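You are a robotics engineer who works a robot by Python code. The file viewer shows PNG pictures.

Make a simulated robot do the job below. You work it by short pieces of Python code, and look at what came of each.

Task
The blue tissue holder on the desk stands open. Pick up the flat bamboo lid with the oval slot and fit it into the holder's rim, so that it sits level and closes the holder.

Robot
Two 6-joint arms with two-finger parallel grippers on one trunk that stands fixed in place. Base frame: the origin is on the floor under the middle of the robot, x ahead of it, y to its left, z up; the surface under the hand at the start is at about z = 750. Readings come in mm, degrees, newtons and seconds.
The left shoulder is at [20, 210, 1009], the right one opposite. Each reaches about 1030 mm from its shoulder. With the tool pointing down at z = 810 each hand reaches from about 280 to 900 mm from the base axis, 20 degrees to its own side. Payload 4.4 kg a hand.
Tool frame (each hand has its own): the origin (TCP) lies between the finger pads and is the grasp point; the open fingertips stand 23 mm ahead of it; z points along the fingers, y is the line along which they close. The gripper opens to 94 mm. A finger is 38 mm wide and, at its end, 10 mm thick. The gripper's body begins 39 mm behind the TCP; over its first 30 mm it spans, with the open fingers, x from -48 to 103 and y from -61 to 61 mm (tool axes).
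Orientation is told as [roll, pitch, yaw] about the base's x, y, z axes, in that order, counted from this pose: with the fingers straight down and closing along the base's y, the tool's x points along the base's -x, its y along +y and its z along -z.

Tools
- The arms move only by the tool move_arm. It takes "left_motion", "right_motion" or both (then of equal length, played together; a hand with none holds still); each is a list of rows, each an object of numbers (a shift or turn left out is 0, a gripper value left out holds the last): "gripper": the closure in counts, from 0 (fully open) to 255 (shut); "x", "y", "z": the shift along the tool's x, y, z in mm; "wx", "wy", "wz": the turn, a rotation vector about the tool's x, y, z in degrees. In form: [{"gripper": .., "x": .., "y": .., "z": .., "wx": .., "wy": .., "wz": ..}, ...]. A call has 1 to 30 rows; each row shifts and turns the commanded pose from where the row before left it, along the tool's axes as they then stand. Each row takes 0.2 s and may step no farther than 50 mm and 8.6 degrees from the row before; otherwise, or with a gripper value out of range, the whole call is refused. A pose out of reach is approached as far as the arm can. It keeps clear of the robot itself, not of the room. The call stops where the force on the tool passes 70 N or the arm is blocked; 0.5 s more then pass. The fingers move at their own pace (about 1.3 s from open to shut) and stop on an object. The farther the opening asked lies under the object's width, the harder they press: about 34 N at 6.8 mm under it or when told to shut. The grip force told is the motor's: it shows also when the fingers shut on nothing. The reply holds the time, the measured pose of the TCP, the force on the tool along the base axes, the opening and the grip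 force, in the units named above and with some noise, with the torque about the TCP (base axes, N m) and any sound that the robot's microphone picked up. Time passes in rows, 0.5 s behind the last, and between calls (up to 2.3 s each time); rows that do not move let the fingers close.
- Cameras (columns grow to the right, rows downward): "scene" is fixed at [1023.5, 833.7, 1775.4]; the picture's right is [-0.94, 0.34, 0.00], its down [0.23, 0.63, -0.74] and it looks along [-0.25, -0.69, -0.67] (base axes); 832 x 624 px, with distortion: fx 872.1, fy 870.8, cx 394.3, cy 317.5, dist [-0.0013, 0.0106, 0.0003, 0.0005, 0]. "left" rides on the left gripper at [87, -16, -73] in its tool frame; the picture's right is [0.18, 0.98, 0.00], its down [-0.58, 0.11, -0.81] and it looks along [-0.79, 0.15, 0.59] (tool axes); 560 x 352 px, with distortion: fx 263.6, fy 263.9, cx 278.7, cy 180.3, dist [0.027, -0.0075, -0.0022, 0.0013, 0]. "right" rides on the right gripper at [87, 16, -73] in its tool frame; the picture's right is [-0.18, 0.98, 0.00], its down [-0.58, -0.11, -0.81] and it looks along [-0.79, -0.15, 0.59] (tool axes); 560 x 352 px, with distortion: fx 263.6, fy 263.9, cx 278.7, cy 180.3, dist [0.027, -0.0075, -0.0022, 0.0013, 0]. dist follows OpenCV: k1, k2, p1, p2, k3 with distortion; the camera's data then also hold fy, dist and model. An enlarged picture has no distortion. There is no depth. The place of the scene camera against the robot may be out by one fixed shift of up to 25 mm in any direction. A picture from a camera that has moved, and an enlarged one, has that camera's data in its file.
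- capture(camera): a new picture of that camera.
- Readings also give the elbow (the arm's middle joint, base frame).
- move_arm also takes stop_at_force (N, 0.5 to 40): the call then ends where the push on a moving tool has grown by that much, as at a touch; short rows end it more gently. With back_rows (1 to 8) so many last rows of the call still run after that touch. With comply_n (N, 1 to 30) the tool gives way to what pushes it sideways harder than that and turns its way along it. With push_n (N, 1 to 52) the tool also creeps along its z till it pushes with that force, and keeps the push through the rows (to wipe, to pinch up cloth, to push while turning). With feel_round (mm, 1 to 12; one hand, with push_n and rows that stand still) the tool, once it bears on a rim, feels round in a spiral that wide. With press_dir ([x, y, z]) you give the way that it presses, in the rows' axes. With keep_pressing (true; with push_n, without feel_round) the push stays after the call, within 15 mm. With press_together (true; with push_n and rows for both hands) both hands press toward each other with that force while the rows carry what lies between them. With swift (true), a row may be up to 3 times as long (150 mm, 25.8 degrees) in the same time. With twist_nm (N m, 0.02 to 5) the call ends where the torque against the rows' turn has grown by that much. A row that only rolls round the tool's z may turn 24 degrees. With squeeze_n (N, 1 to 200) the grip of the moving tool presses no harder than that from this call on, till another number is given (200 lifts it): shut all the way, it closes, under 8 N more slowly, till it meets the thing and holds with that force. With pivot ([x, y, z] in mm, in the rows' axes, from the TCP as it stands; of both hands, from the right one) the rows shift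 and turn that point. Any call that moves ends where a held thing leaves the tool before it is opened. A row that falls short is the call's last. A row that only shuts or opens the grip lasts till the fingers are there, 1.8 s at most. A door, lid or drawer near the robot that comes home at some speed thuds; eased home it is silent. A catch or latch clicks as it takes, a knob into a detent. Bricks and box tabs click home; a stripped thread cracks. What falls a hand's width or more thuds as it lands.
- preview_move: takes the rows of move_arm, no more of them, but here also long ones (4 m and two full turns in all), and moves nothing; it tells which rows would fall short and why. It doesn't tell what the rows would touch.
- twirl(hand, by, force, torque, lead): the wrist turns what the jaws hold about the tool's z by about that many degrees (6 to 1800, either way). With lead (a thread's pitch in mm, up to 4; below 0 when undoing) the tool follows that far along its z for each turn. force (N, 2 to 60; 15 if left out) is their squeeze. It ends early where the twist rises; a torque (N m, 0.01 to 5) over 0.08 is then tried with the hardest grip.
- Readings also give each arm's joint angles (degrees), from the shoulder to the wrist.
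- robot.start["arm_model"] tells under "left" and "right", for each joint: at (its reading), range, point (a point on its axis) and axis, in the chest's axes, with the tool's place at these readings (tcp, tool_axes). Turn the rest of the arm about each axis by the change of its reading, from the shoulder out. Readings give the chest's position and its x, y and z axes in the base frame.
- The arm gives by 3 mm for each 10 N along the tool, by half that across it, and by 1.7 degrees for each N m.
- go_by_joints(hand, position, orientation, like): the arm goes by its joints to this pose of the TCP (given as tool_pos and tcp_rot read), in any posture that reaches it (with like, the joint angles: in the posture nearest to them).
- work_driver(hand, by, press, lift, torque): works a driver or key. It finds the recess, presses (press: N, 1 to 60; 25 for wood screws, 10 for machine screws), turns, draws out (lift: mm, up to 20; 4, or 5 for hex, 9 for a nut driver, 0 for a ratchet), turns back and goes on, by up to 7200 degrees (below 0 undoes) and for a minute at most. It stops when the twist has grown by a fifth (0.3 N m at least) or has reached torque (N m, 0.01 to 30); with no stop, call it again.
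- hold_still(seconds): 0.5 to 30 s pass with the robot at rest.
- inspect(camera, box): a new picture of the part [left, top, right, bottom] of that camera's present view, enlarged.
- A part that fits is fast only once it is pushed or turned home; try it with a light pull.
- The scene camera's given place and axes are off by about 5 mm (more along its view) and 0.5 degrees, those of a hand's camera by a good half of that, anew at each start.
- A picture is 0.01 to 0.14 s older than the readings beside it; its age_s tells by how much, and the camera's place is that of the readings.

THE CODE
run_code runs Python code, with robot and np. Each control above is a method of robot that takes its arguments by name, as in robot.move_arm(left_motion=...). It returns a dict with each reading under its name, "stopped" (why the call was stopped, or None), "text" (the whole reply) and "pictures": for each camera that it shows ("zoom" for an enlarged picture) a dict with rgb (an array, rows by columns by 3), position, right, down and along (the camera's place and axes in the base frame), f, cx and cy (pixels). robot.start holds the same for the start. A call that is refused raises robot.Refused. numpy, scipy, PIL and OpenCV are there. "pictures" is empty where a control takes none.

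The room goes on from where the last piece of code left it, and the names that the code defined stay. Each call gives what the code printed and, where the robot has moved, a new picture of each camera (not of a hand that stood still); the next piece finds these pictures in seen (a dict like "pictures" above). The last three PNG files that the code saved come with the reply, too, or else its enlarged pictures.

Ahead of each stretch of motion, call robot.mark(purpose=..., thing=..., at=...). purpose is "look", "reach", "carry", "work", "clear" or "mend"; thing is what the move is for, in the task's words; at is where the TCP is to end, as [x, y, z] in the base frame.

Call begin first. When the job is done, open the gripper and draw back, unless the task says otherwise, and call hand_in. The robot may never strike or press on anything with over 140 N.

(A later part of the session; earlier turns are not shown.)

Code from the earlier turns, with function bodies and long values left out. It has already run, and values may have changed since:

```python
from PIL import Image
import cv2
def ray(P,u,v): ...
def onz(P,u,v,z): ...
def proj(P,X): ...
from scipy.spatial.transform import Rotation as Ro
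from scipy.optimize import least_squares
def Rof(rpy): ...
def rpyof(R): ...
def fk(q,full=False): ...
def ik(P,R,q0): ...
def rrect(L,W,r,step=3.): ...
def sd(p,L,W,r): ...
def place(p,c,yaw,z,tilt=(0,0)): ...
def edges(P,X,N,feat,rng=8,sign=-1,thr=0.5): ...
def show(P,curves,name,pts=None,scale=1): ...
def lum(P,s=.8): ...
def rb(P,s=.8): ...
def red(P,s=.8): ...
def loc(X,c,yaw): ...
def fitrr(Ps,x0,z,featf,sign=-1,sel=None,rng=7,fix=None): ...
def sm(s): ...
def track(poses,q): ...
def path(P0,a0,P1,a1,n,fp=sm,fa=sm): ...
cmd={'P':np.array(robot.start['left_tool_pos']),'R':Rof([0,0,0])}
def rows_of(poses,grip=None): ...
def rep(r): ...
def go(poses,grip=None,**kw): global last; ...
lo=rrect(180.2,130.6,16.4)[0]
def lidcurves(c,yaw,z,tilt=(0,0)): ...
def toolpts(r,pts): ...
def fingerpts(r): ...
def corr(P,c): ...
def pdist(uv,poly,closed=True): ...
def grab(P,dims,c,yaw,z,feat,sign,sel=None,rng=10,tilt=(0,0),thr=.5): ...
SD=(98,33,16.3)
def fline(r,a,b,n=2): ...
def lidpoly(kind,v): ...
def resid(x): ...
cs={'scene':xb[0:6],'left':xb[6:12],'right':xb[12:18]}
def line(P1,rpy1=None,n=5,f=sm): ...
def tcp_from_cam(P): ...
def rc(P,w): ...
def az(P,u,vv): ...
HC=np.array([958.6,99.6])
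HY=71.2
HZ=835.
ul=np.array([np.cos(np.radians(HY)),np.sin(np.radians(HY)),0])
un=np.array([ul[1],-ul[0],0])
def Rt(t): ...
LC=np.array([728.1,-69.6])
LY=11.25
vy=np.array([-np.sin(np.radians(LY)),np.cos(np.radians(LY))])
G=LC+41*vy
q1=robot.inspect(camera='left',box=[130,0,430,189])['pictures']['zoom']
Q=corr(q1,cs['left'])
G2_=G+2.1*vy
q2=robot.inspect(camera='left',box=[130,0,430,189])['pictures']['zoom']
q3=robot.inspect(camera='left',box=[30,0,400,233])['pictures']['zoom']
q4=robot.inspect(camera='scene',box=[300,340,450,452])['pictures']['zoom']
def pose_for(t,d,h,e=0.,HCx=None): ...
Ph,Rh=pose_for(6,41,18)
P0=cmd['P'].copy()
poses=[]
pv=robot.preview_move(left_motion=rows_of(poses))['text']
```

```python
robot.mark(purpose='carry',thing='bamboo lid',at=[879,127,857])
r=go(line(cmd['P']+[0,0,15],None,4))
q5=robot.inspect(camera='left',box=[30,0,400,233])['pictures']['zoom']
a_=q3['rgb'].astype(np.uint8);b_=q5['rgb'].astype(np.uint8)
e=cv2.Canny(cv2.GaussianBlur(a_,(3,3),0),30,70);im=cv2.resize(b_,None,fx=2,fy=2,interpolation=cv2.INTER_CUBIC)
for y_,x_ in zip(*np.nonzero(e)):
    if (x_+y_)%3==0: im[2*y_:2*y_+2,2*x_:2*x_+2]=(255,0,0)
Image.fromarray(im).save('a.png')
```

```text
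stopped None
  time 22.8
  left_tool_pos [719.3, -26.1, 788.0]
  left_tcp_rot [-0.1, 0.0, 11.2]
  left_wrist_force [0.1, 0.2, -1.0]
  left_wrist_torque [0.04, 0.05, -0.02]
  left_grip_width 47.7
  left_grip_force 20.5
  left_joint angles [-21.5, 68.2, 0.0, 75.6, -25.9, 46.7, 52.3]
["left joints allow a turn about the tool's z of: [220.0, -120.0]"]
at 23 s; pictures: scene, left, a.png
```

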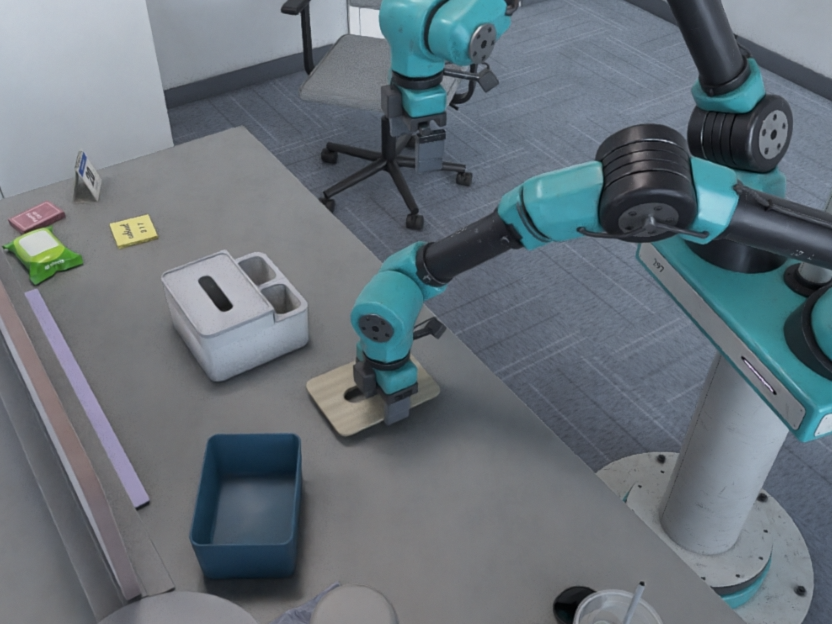

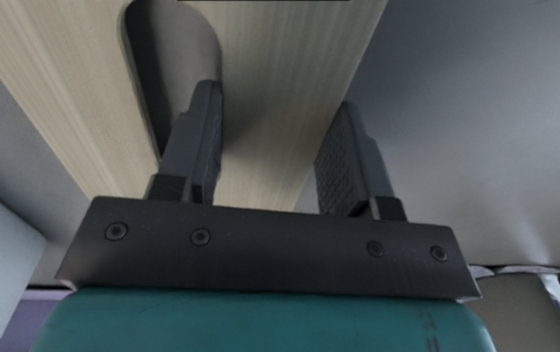

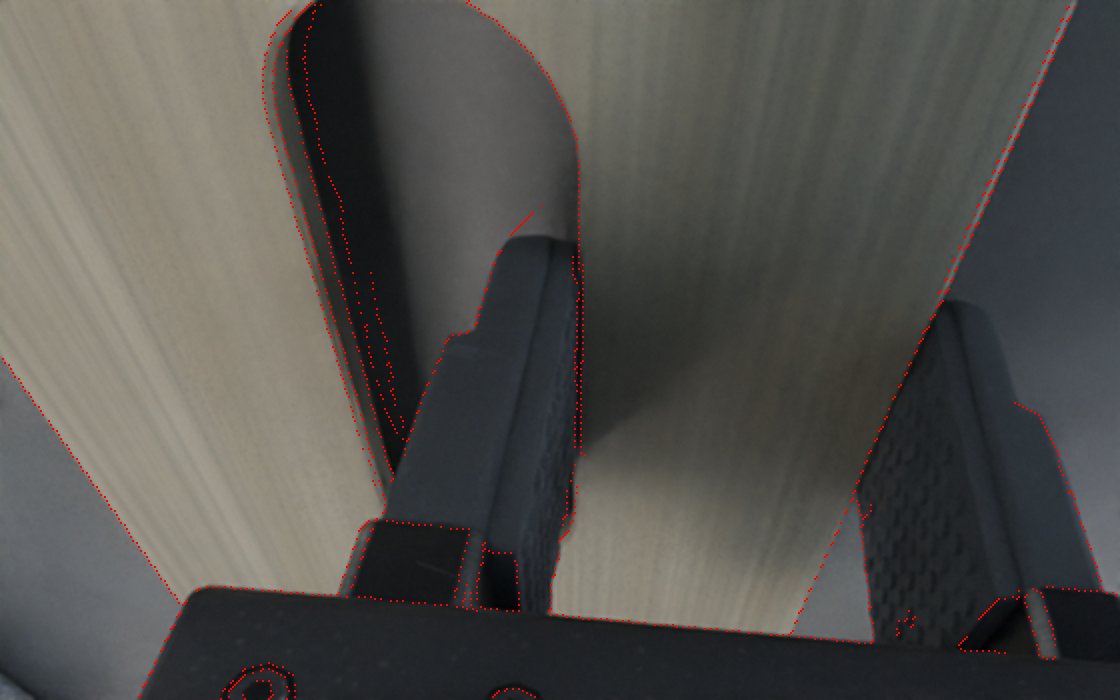

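```python
P0=cmd['P'].copy();poses=[];mm=[]
for s in np.linspace(0,1,31)[1:]:
    a=sm(np.clip((s-.12)/.88,0,1));P=P0+(Ph-P0)*a
    P[2]=P0[2]+(888-P0[2])*sm(min(1,s/.46))+(Ph[2]-888)*sm(np.clip((s-.72)/.28,0,1))
    yaw=LY+(HY-LY)*a;R=Rof([0,0,yaw]);R=Ro.from_rotvec(R[:,0]*np.radians(6*sm(np.clip((s-.45)/.5,0,1)))).as_matrix()@R
    poses.append((P,R))
    X=P+(np.c_[lo,np.full(len(lo),23.5)]+[0,-41,0])@R.T
    mm.append(max(sd(loc(X,HC,HY),180,130,16).min(),X[:,2].min()-HZ))
print(np.round(mm))
assert min(mm)>12
r=go(poses)
o1=robot.inspect(camera='scene',box=[175,395,375,595])['pictures']['zoom']
o2=robot.capture(camera='left')['pictures']['left']
print(tcp_from_cam(o2))
```

```text
[78. 78. 78. 78. 76. 73. 68. 62. 55. 47. 38. 27. 29. 29. 29. 29. 29. 29. 29. 29. 28. 28. 27. 25. 23. 20. 18. 16. 14. 14.]
stopped None
  time 29.2
  left_tool_pos [878.6, 128.0, 874.5]
  left_tcp_rot [-6.0, -0.2, 71.0]
  left_wrist_force [0.9, -0.2, -1.2]
  left_wrist_torque [0.01, 0.03, -0.02]
  left_grip_width 47.7
  left_grip_force 19.7
  left_joint angles [-10.4, 79.6, 0.0, 25.1, -19.6, 73.8, 85.7]
["left joints allow a turn about the tool's z of: [250.0, -90.0]"]
(array([878.68, 124.99, 874.39]), array([-5.95, -0.17, 71.02]))
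at 29 s; pictures: scene, left, 073_zoom.png
```

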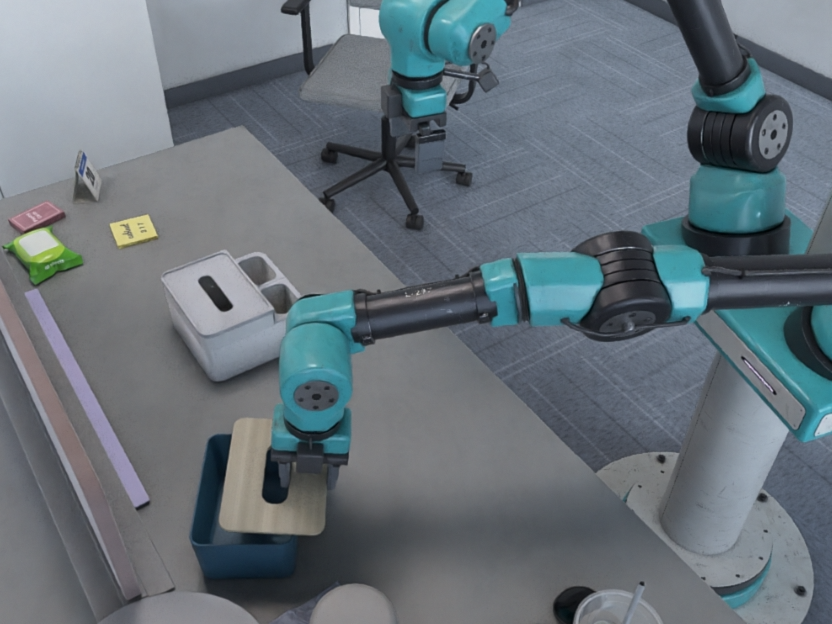

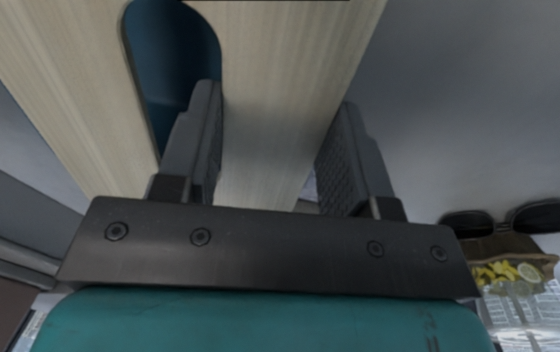

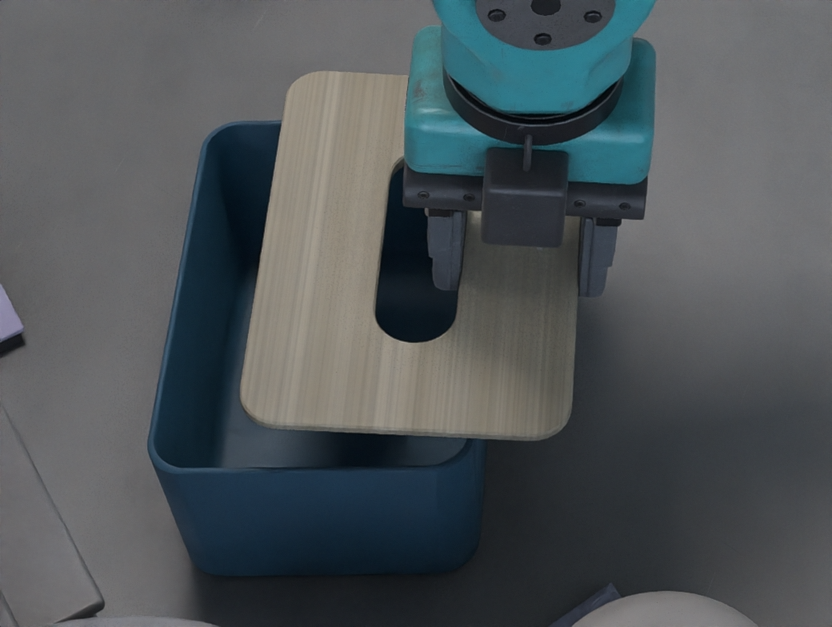

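```python
s1=robot.inspect(camera='scene',box=[185,405,335,518])['pictures']['zoom']
s2=robot.inspect(camera='scene',box=[185,470,335,583])['pictures']['zoom']
s3=robot.inspect(camera='right',box=[420,70,560,158])['pictures']['zoom']
def lidpts(P,R,off=(0,-41,17.3),dims=(179.6,130,16),dz=0):
    p=rrect(*dims)[0];return P+(np.c_[p,np.full(len(p),dz)]+off)@R.T
Pn,an=tcp_from_cam(o2);Rn=Rof(an)
rim=place(rrect(179.5,129.5,16)[0],HC,HY,HZ)
cur=[(lidpts(Pn,Rn),(255,0,0)),(lidpts(Pn,Rn,dims=SD),(255,0,0)),(rim,(0,255,0))]
show(corr(s1,cs['scene']),cur,'a.png',scale=1.5);show(corr(s2,cs['scene']),cur,'b.png',scale=1.5);show(corr(s3,cs['right']),cur,'c.png',scale=2)
```

```text
at 29 s; pictures: a.png, b.png, c.png
```

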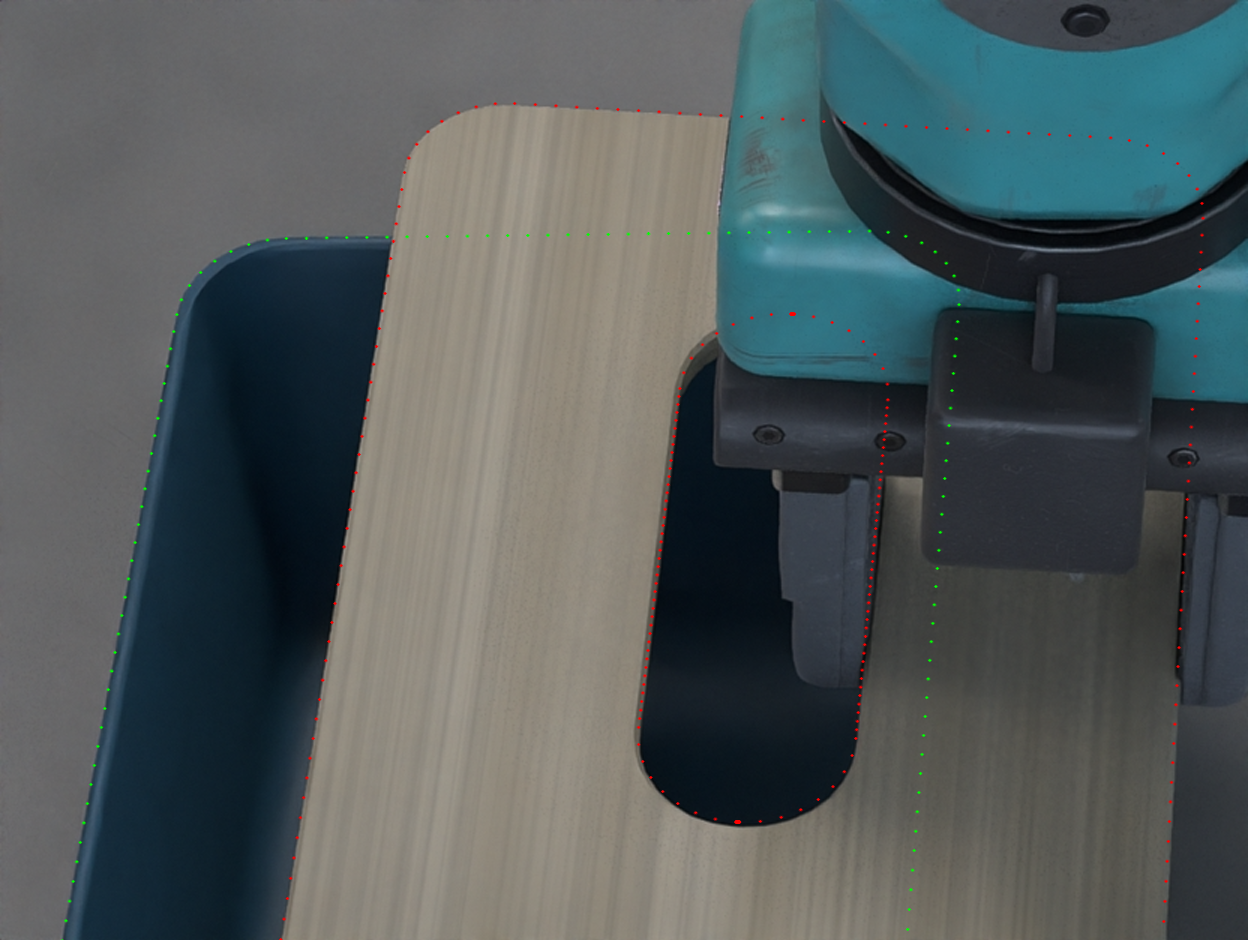

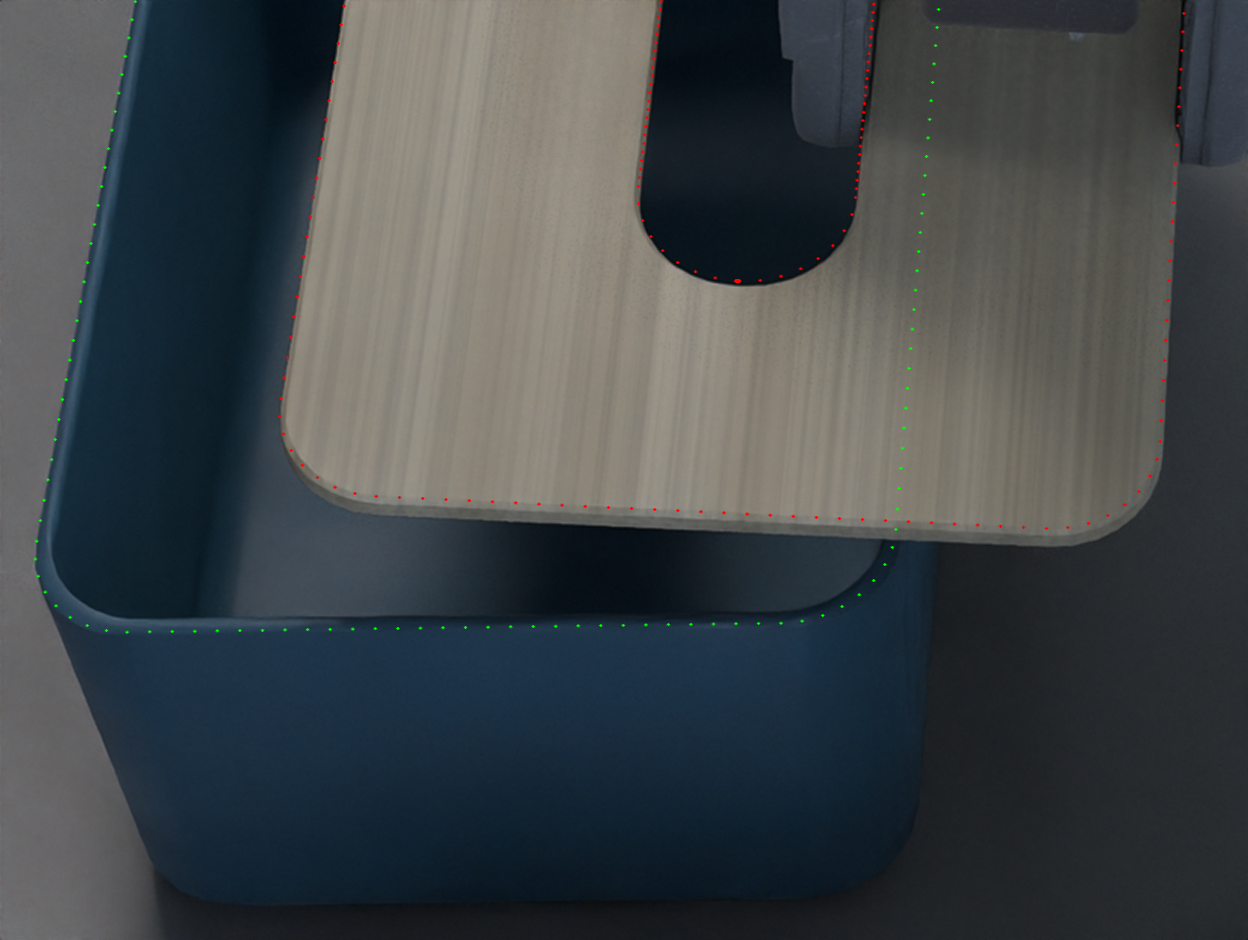

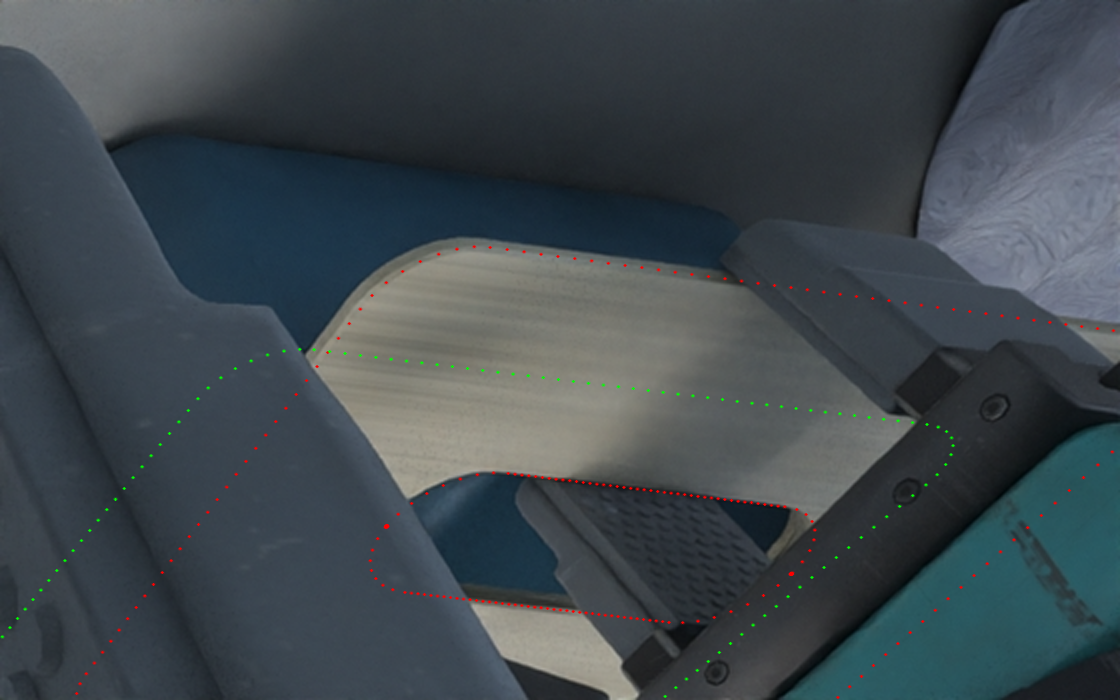

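```python
Rz=Ro.from_rotvec([0,0,np.radians(.1)]).as_matrix()
def pf(h): 
    P,R=pose_for(6,40,h,e=1.1);return P,Rz@R
poses=[pf(h) for h in (15,11,7,4.5,3,2,1.2,.5,-.2,-.9,-1.6,-2.3,-3)]
print(poses[-1][0],robot.preview_move(left_motion=rows_of(poses))['text'])
r=go(poses,stop_at_force=2)
s1=robot.inspect(camera='scene',box=[185,410,335,523])['pictures']['zoom']
s2=robot.inspect(camera='scene',box=[185,470,335,583])['pictures']['zoom']
s3=robot.inspect(camera='right',box=[420,70,560,158])['pictures']['zoom']
o3=robot.capture(camera='left')['pictures']['left']
Pn,an=tcp_from_cam(o3);Rn=Rof(an);print(Pn,an)
cur=[(lidpts(Pn,Rn),(255,0,0)),(lidpts(Pn,Rn,dims=SD),(255,0,0)),(rim,(0,255,0))]
show(corr(s1,cs['scene']),cur,'a.png',scale=1.5);show(corr(s2,cs['scene']),cur,'b.png',scale=1.5);show(corr(s3,cs['right']),cur,'c.png',scale=2)
```

```text
[880.53 127.34 853.84] every row is in reach
stopped stopped in row 7 (left hand): the force on the tool changed by as much as was asked; the commanded pose now lies on the row's line, as far along as the tool got
  time 31.1
  left_tool_pos [878.5, 128.6, 860.2]
  left_tcp_rot [-6.0, -0.1, 71.0]
  left_wrist_force [0.3, 0.0, 0.1]
  left_wrist_torque [-0.02, 0.06, 0.01]
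  left_grip_width 47.7
  left_grip_force 20.1
  left_joint angles [-10.0, 81.2, 0.0, 23.7, -19.6, 73.5, 85.3]
["left joints allow a turn about the tool's z of: [250.0, -90.0]", "stopped in row 7 (left hand): the force on the tool changed by as much as was asked; the commanded pose now lies on the row's line, as far along as the tool got"]
[881.51 125.98 859.42] [-6.08 -0.07 70.94]
at 31 s; pictures: scene, left, a.png, b.png, c.png
```

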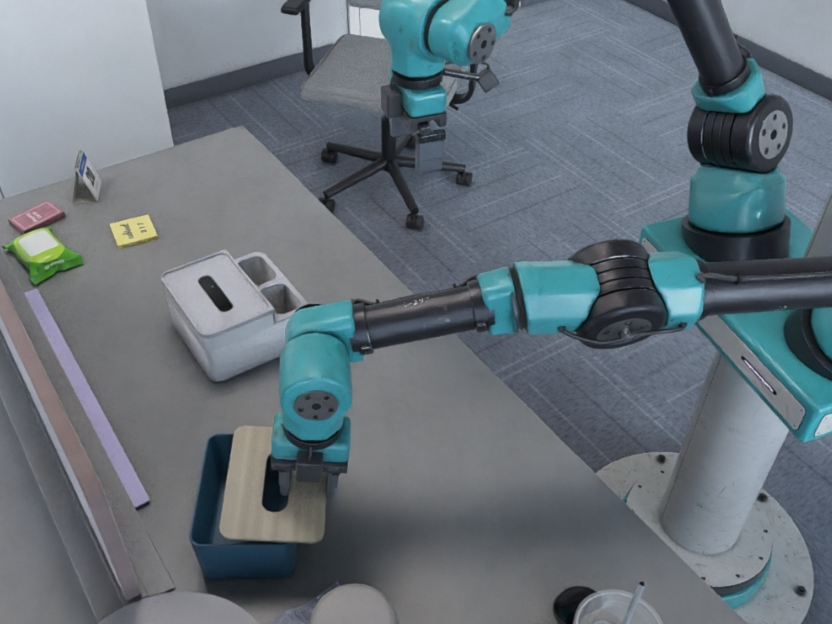

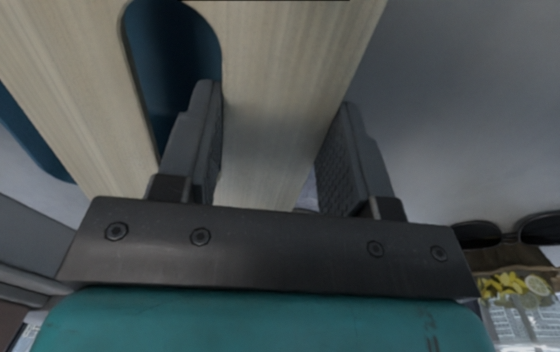

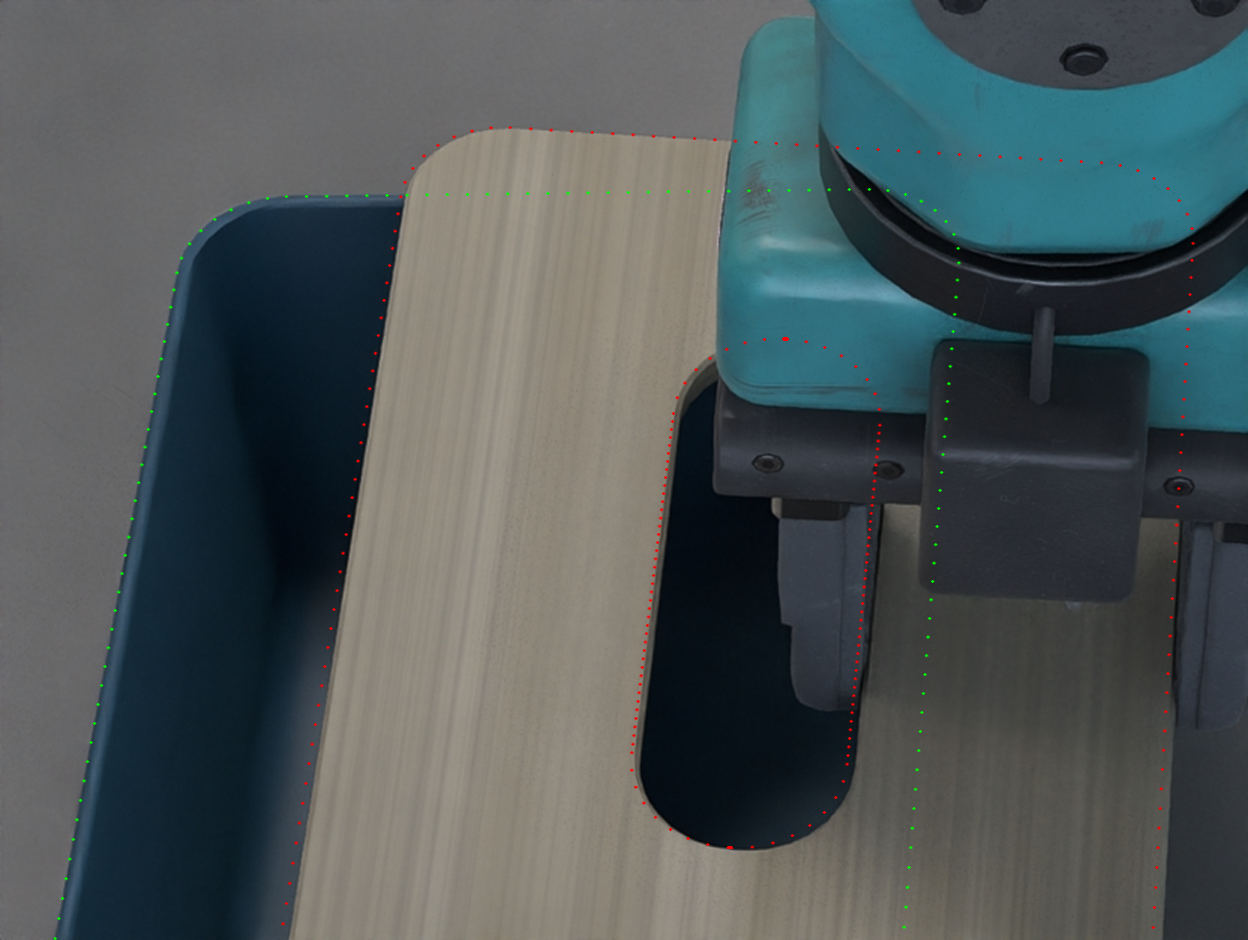

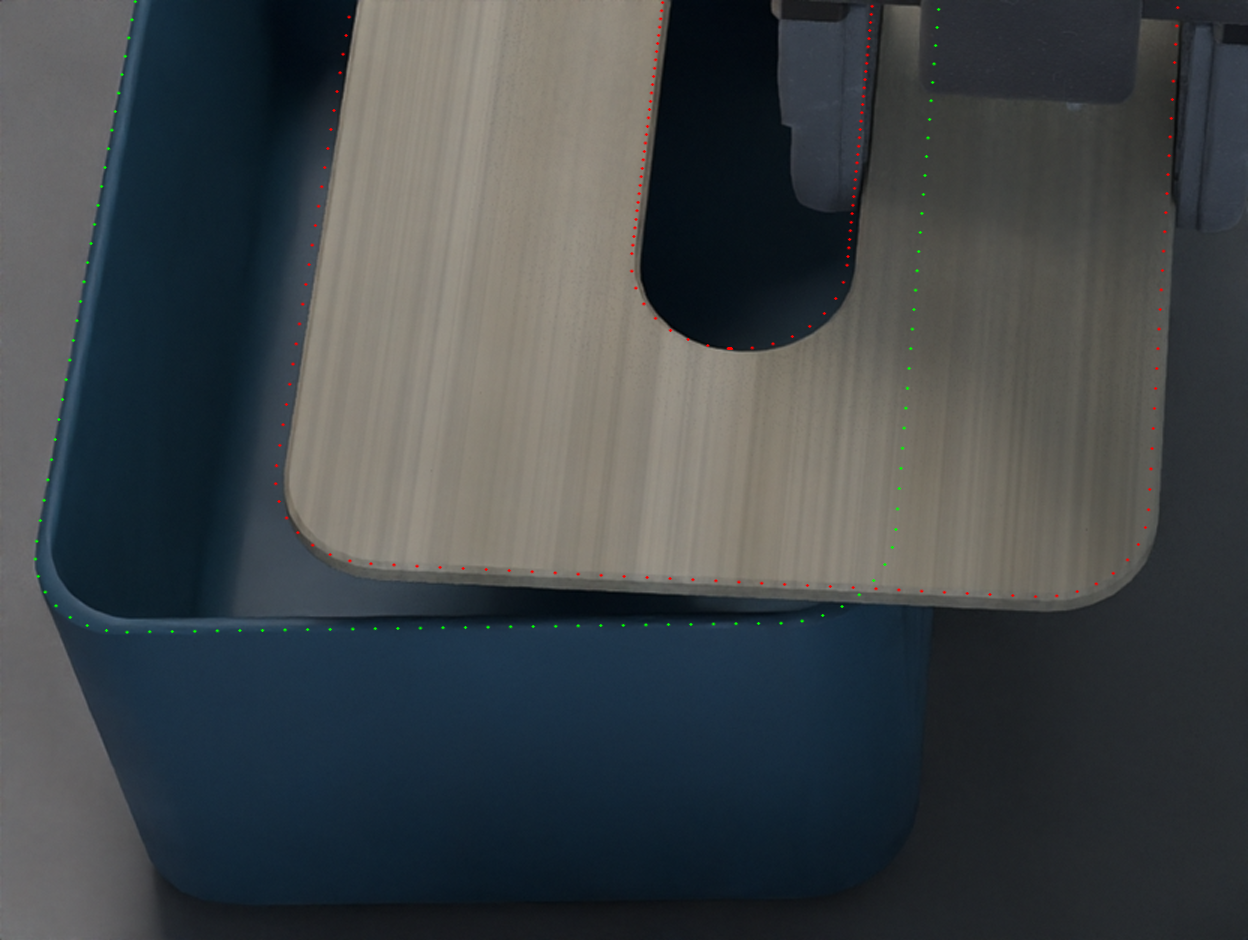

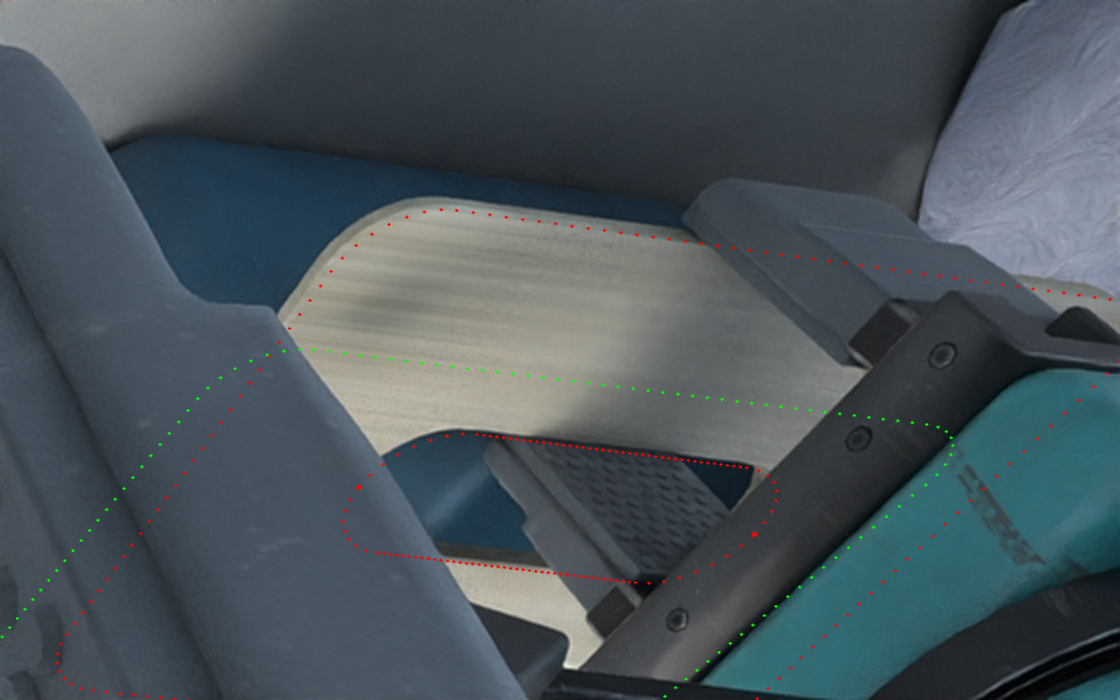

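```python
r=robot.hold_still(seconds=0.6);rep(r)
t1=robot.inspect(camera='left',box=[0,100,140,220])['pictures']['zoom']
t2=robot.inspect(camera='scene',box=[230,500,335,579])['pictures']['zoom']
t3=robot.inspect(camera='left',box=[100,0,260,160])['pictures']['zoom']
print(tcp_from_cam(t1))
Pn,an=np.array([880.3,126.3,859.7]),[-6.04,-.08,71.0]
Pc,ac=tcp_from_cam(t1)
rimB=place(rrect(179,129.2,16)[0],HC+[.1,2],HY,HZ+2.6)
show(corr(t1,cs['left']),[(rim,(0,255,0)),(rimB,(255,255,0)),(lidpts(Pc,Rof(ac)),(255,0,0))],'a.png',scale=2.5)
Image.fromarray(cv2.resize(t2['rgb'],None,fx=1.5,fy=1.5,interpolation=cv2.INTER_CUBIC)).save('b.png')
im=np.clip(255*(t3['rgb']/255.)**.5,0,255).astype(np.uint8)
Image.fromarray(cv2.resize(im,None,fx=2,fy=2,interpolation=cv2.INTER_CUBIC)).save('c.png')
```

```text
stopped None
  time 31.7
  left_tool_pos [878.5, 128.6, 860.2]
  left_tcp_rot [-6.0, -0.1, 71.0]
  left_wrist_force [0.5, -0.5, -0.6]
  left_wrist_torque [-0.02, 0.02, 0.0]
  left_grip_width 47.7
  left_grip_force 20.2
  left_joint angles [-10.0, 81.2, 0.0, 23.7, -19.6, 73.5, 85.3]
[]
(array([881.5 , 125.99, 859.42]), array([-6.07, -0.07, 70.94]))
at 32 s; pictures: scene, a.png, b.png, c.png
```

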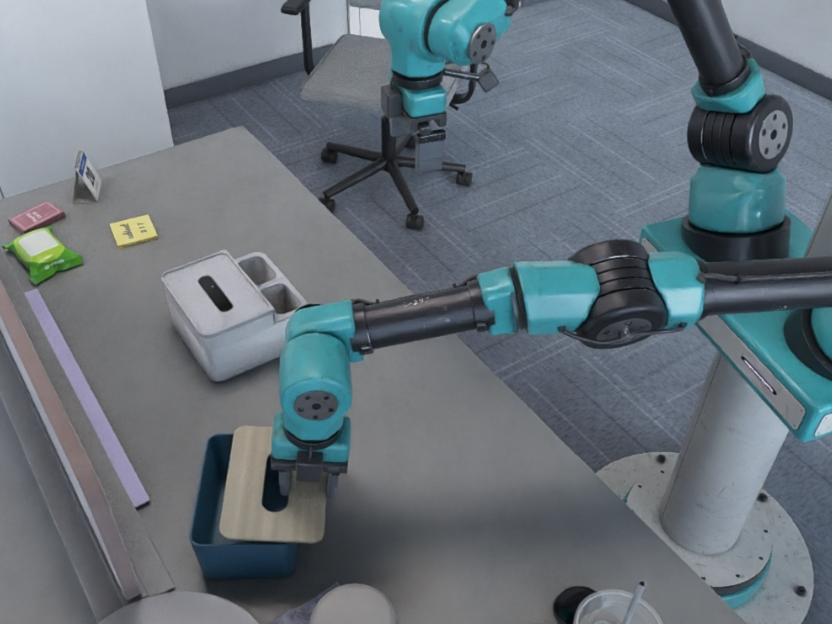

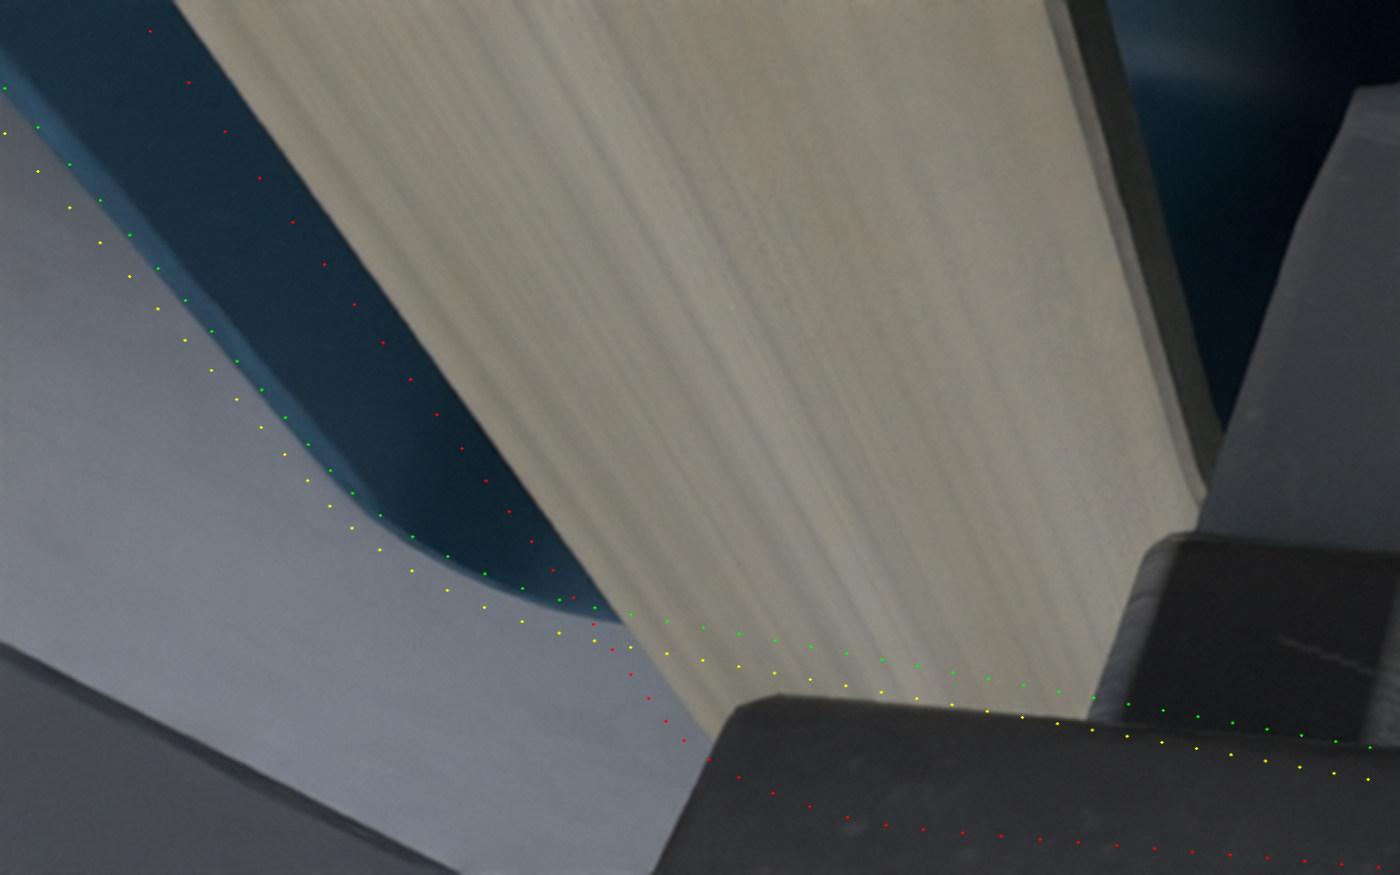

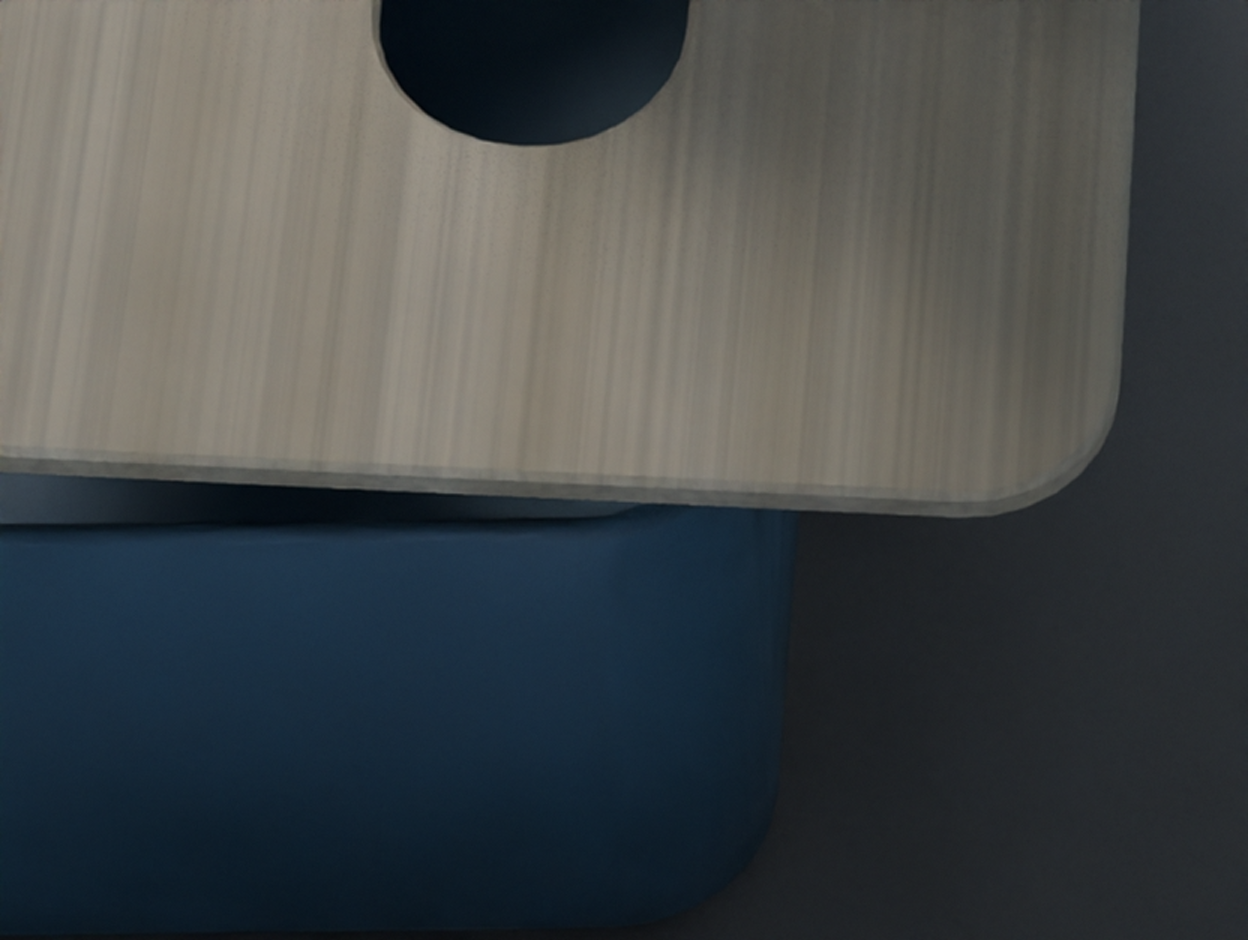

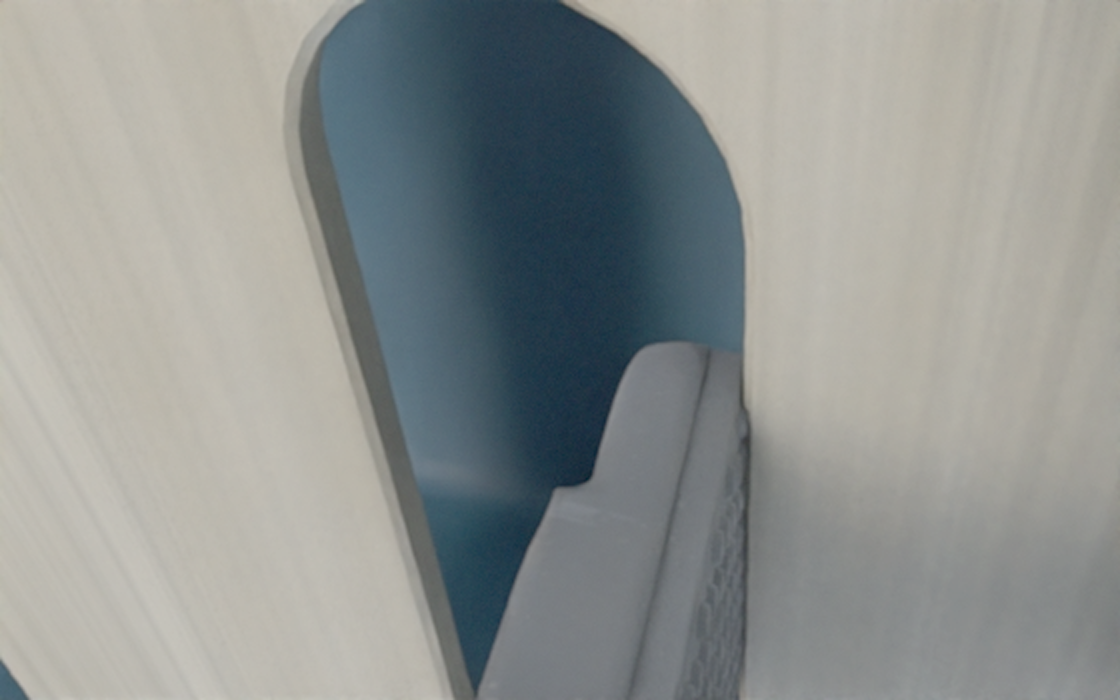

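```python
Pc_,Rc_=pf(2.8);cmd['P'],cmd['R']=Pc_,Rc_
def lidfit(Ps,x0,tilt_t,zc):
    # fit centre x,y and yaw of the lid's top outline (silhouette side only) and slot, at given height and tilt
    x=np.array(x0,float)
    def curve(x,dims,dz=0):
        R=Ro.from_euler('xyz',[-tilt_t,0,x[2]],degrees=True).as_matrix();p,n=rrect(*dims)
        return np.c_[p,np.full(len(p),dz)]@R.T+[x[0],x[1],zc],np.c_[n,np.zeros(len(n))]@R.T,p,n
    for it in range(3):
        O=[]
        for P in Ps:
            for dims,sg,sel,dz in (((179.6,130,16),-1,lambda p,n:((n[:,1]<-.3)|((n[:,0]<-.3)&(p[:,1]<-5)))&(n[:,0]<.1),0),((179.6,130,16),-1,lambda p,n:n[:,0]>.6,-2.7),(SD,1,lambda p,n:(n[:,0]>.3),0)):
                X,N,p,n=curve(x,dims,dz);uv,ok,_=edges(P,X,N,red(P),7 if it==0 else 4,sg,1.5);ok&=sel(p,n)
                if ok.sum(): O.append((P,dims,dz,uv[ok]))
        s=least_squares(lambda y:np.concatenate([pdist(uv,proj(P,curve(y,dims,dz)[0])) for P,dims,dz,uv in O]),x,loss='soft_l1');x=s.x
    d=np.r_[x[:2]-HC,0];return x,'along %.2f across %.2f yaw %.2f res %.2f'%(d@ul,d@un,x[2]-71.17,np.median(abs(s.fun)))
print(lidfit([corr(s1,cs['scene']),corr(s2,cs['scene'])],[921,110.5,71.2],6,HZ+8.9))
r=go(line(Pc_+ul*2.0+[0,0,.2],None,2))
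s1=robot.inspect(camera='scene',box=[185,410,335,523])['pictures']['zoom']
s2=robot.inspect(camera='scene',box=[185,470,335,583])['pictures']['zoom']
x,tx=lidfit([corr(s1,cs['scene']),corr(s2,cs['scene'])],[921.4,112,71.2],6,HZ+9.1);print(x,tx)
cur=[(place(rrect(179.6,130,16)[0],x[:2],x[2],HZ+9.1,(-6,0)),(255,0,0)),(rim,(0,255,0))]
show(corr(s1,cs['scene']),cur,'a.png',scale=1.5);show(corr(s2,cs['scene']),cur,'b.png',scale=1.5)
print(tcp_from_cam(robot.capture(camera='left')['pictures']['left']))
```

```text
(array([920.96, 110.99,  71.14]), 'along -1.35 across -39.31 yaw -0.03 res 0.32')
stopped None
  time 32.4
  left_tool_pos [880.4, 130.5, 859.6]
  left_tcp_rot [-6.0, -0.1, 71.0]
  left_wrist_force [0.6, -0.7, -0.1]
  left_wrist_torque [0.02, 0.01, -0.02]
  left_grip_width 47.7
  left_grip_force 20.5
  left_joint angles [-9.8, 81.4, 0.0, 22.9, -19.6, 73.9, 85.0]
["left joints allow a turn about the tool's z of: [250.0, -90.0]"]
[921.45 112.83  71.12] along 0.55 across -39.43 yaw -0.05 res 0.27
(array([882.51, 128.31, 860.73]), array([-6.01, -0.13, 70.97]))
at 32 s; pictures: scene, a.png, b.png
```

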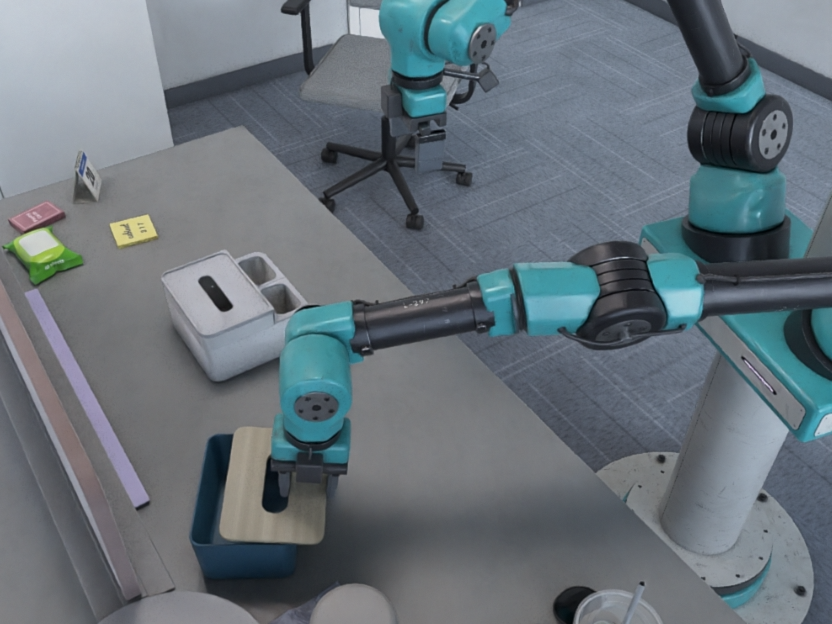

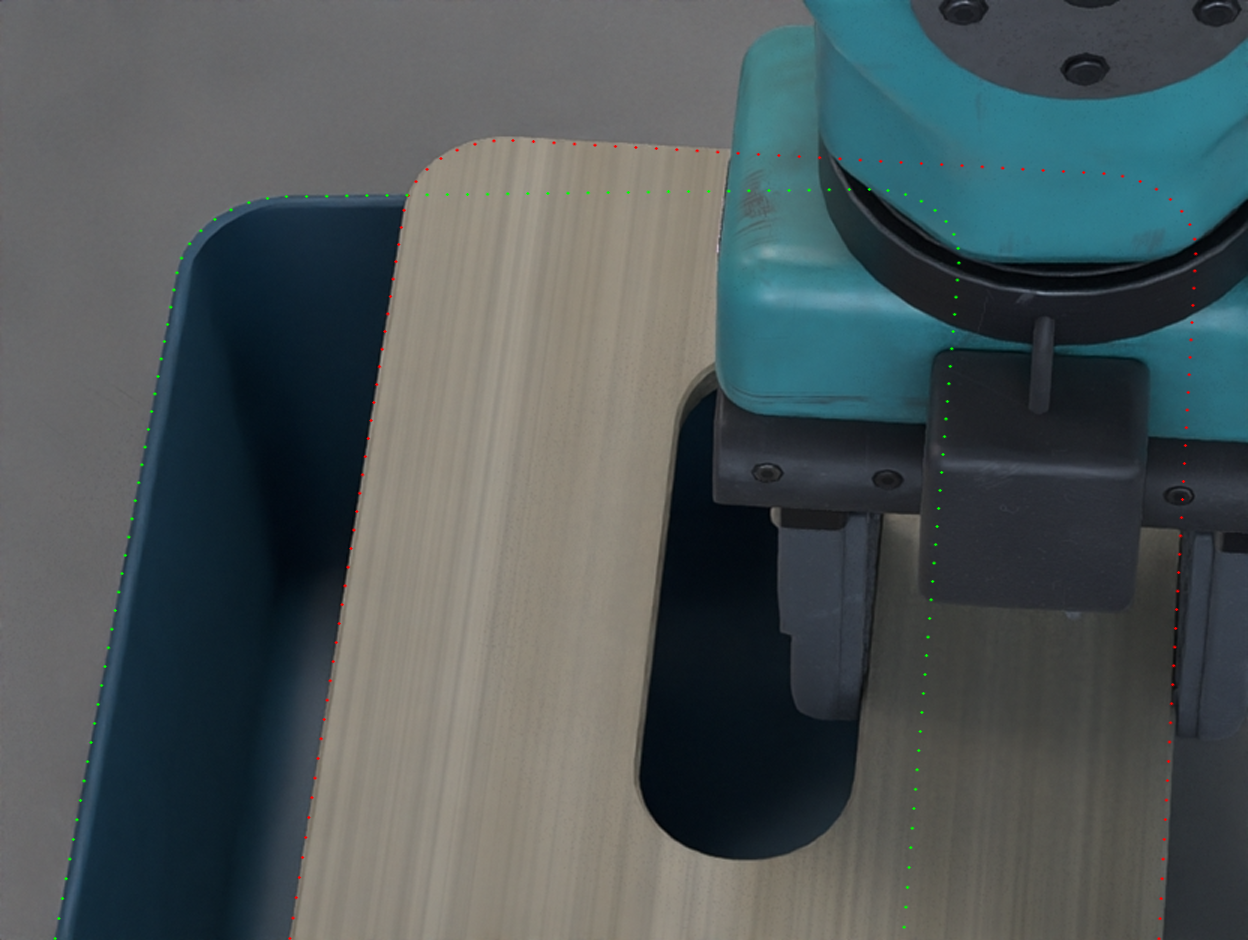

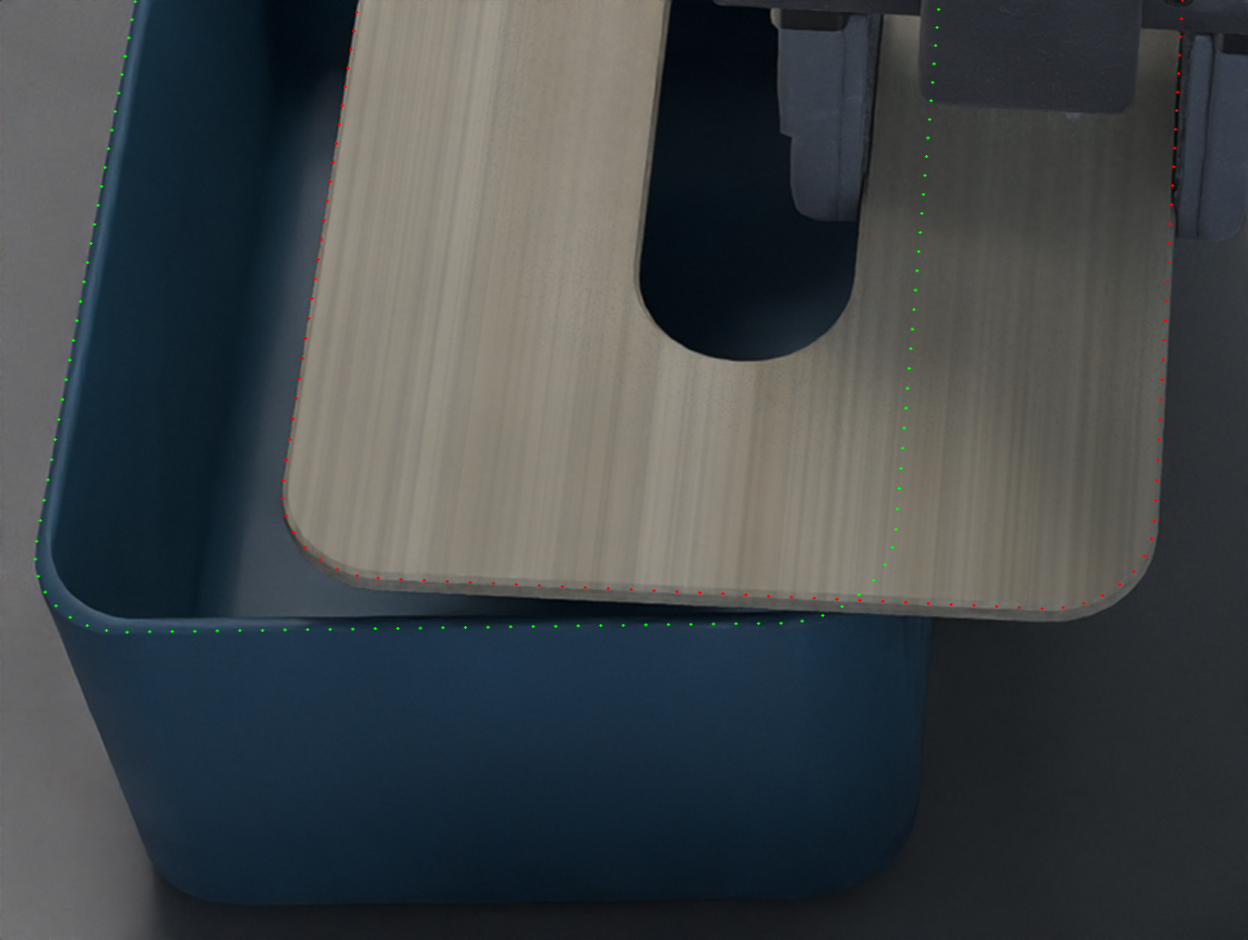

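```python
r=go([(cmd['P'],cmd['R'])]*3,grip=[114,107,107])
s1=robot.inspect(camera='scene',box=[185,410,335,523])['pictures']['zoom']
s2=robot.inspect(camera='scene',box=[185,470,335,583])['pictures']['zoom']
s3=robot.inspect(camera='right',box=[420,70,560,158])['pictures']['zoom']
cur=[(rim,(0,255,0))]
show(corr(s1,cs['scene']),cur,'a.png',scale=1.5);show(corr(s2,cs['scene']),cur,'b.png',scale=1.5);show(corr(s3,cs['right']),cur,'c.png',scale=2)
```

```text
stopped None
  time 33.4
  left_tool_pos [880.2, 130.5, 859.6]
  left_tcp_rot [-5.9, -0.1, 71.5]
  left_wrist_force [0.2, 0.4, -0.3]
  left_wrist_torque [-0.02, -0.01, 0.03]
  left_grip_width 55.0
  left_grip_force 0.0
  left_joint angles [-9.8, 81.4, 0.0, 23.0, -19.6, 73.9, 85.4]
["left joints allow a turn about the tool's z of: [250.0, -90.0]"]
at 33 s; pictures: scene, left, a.png, b.png, c.png
```

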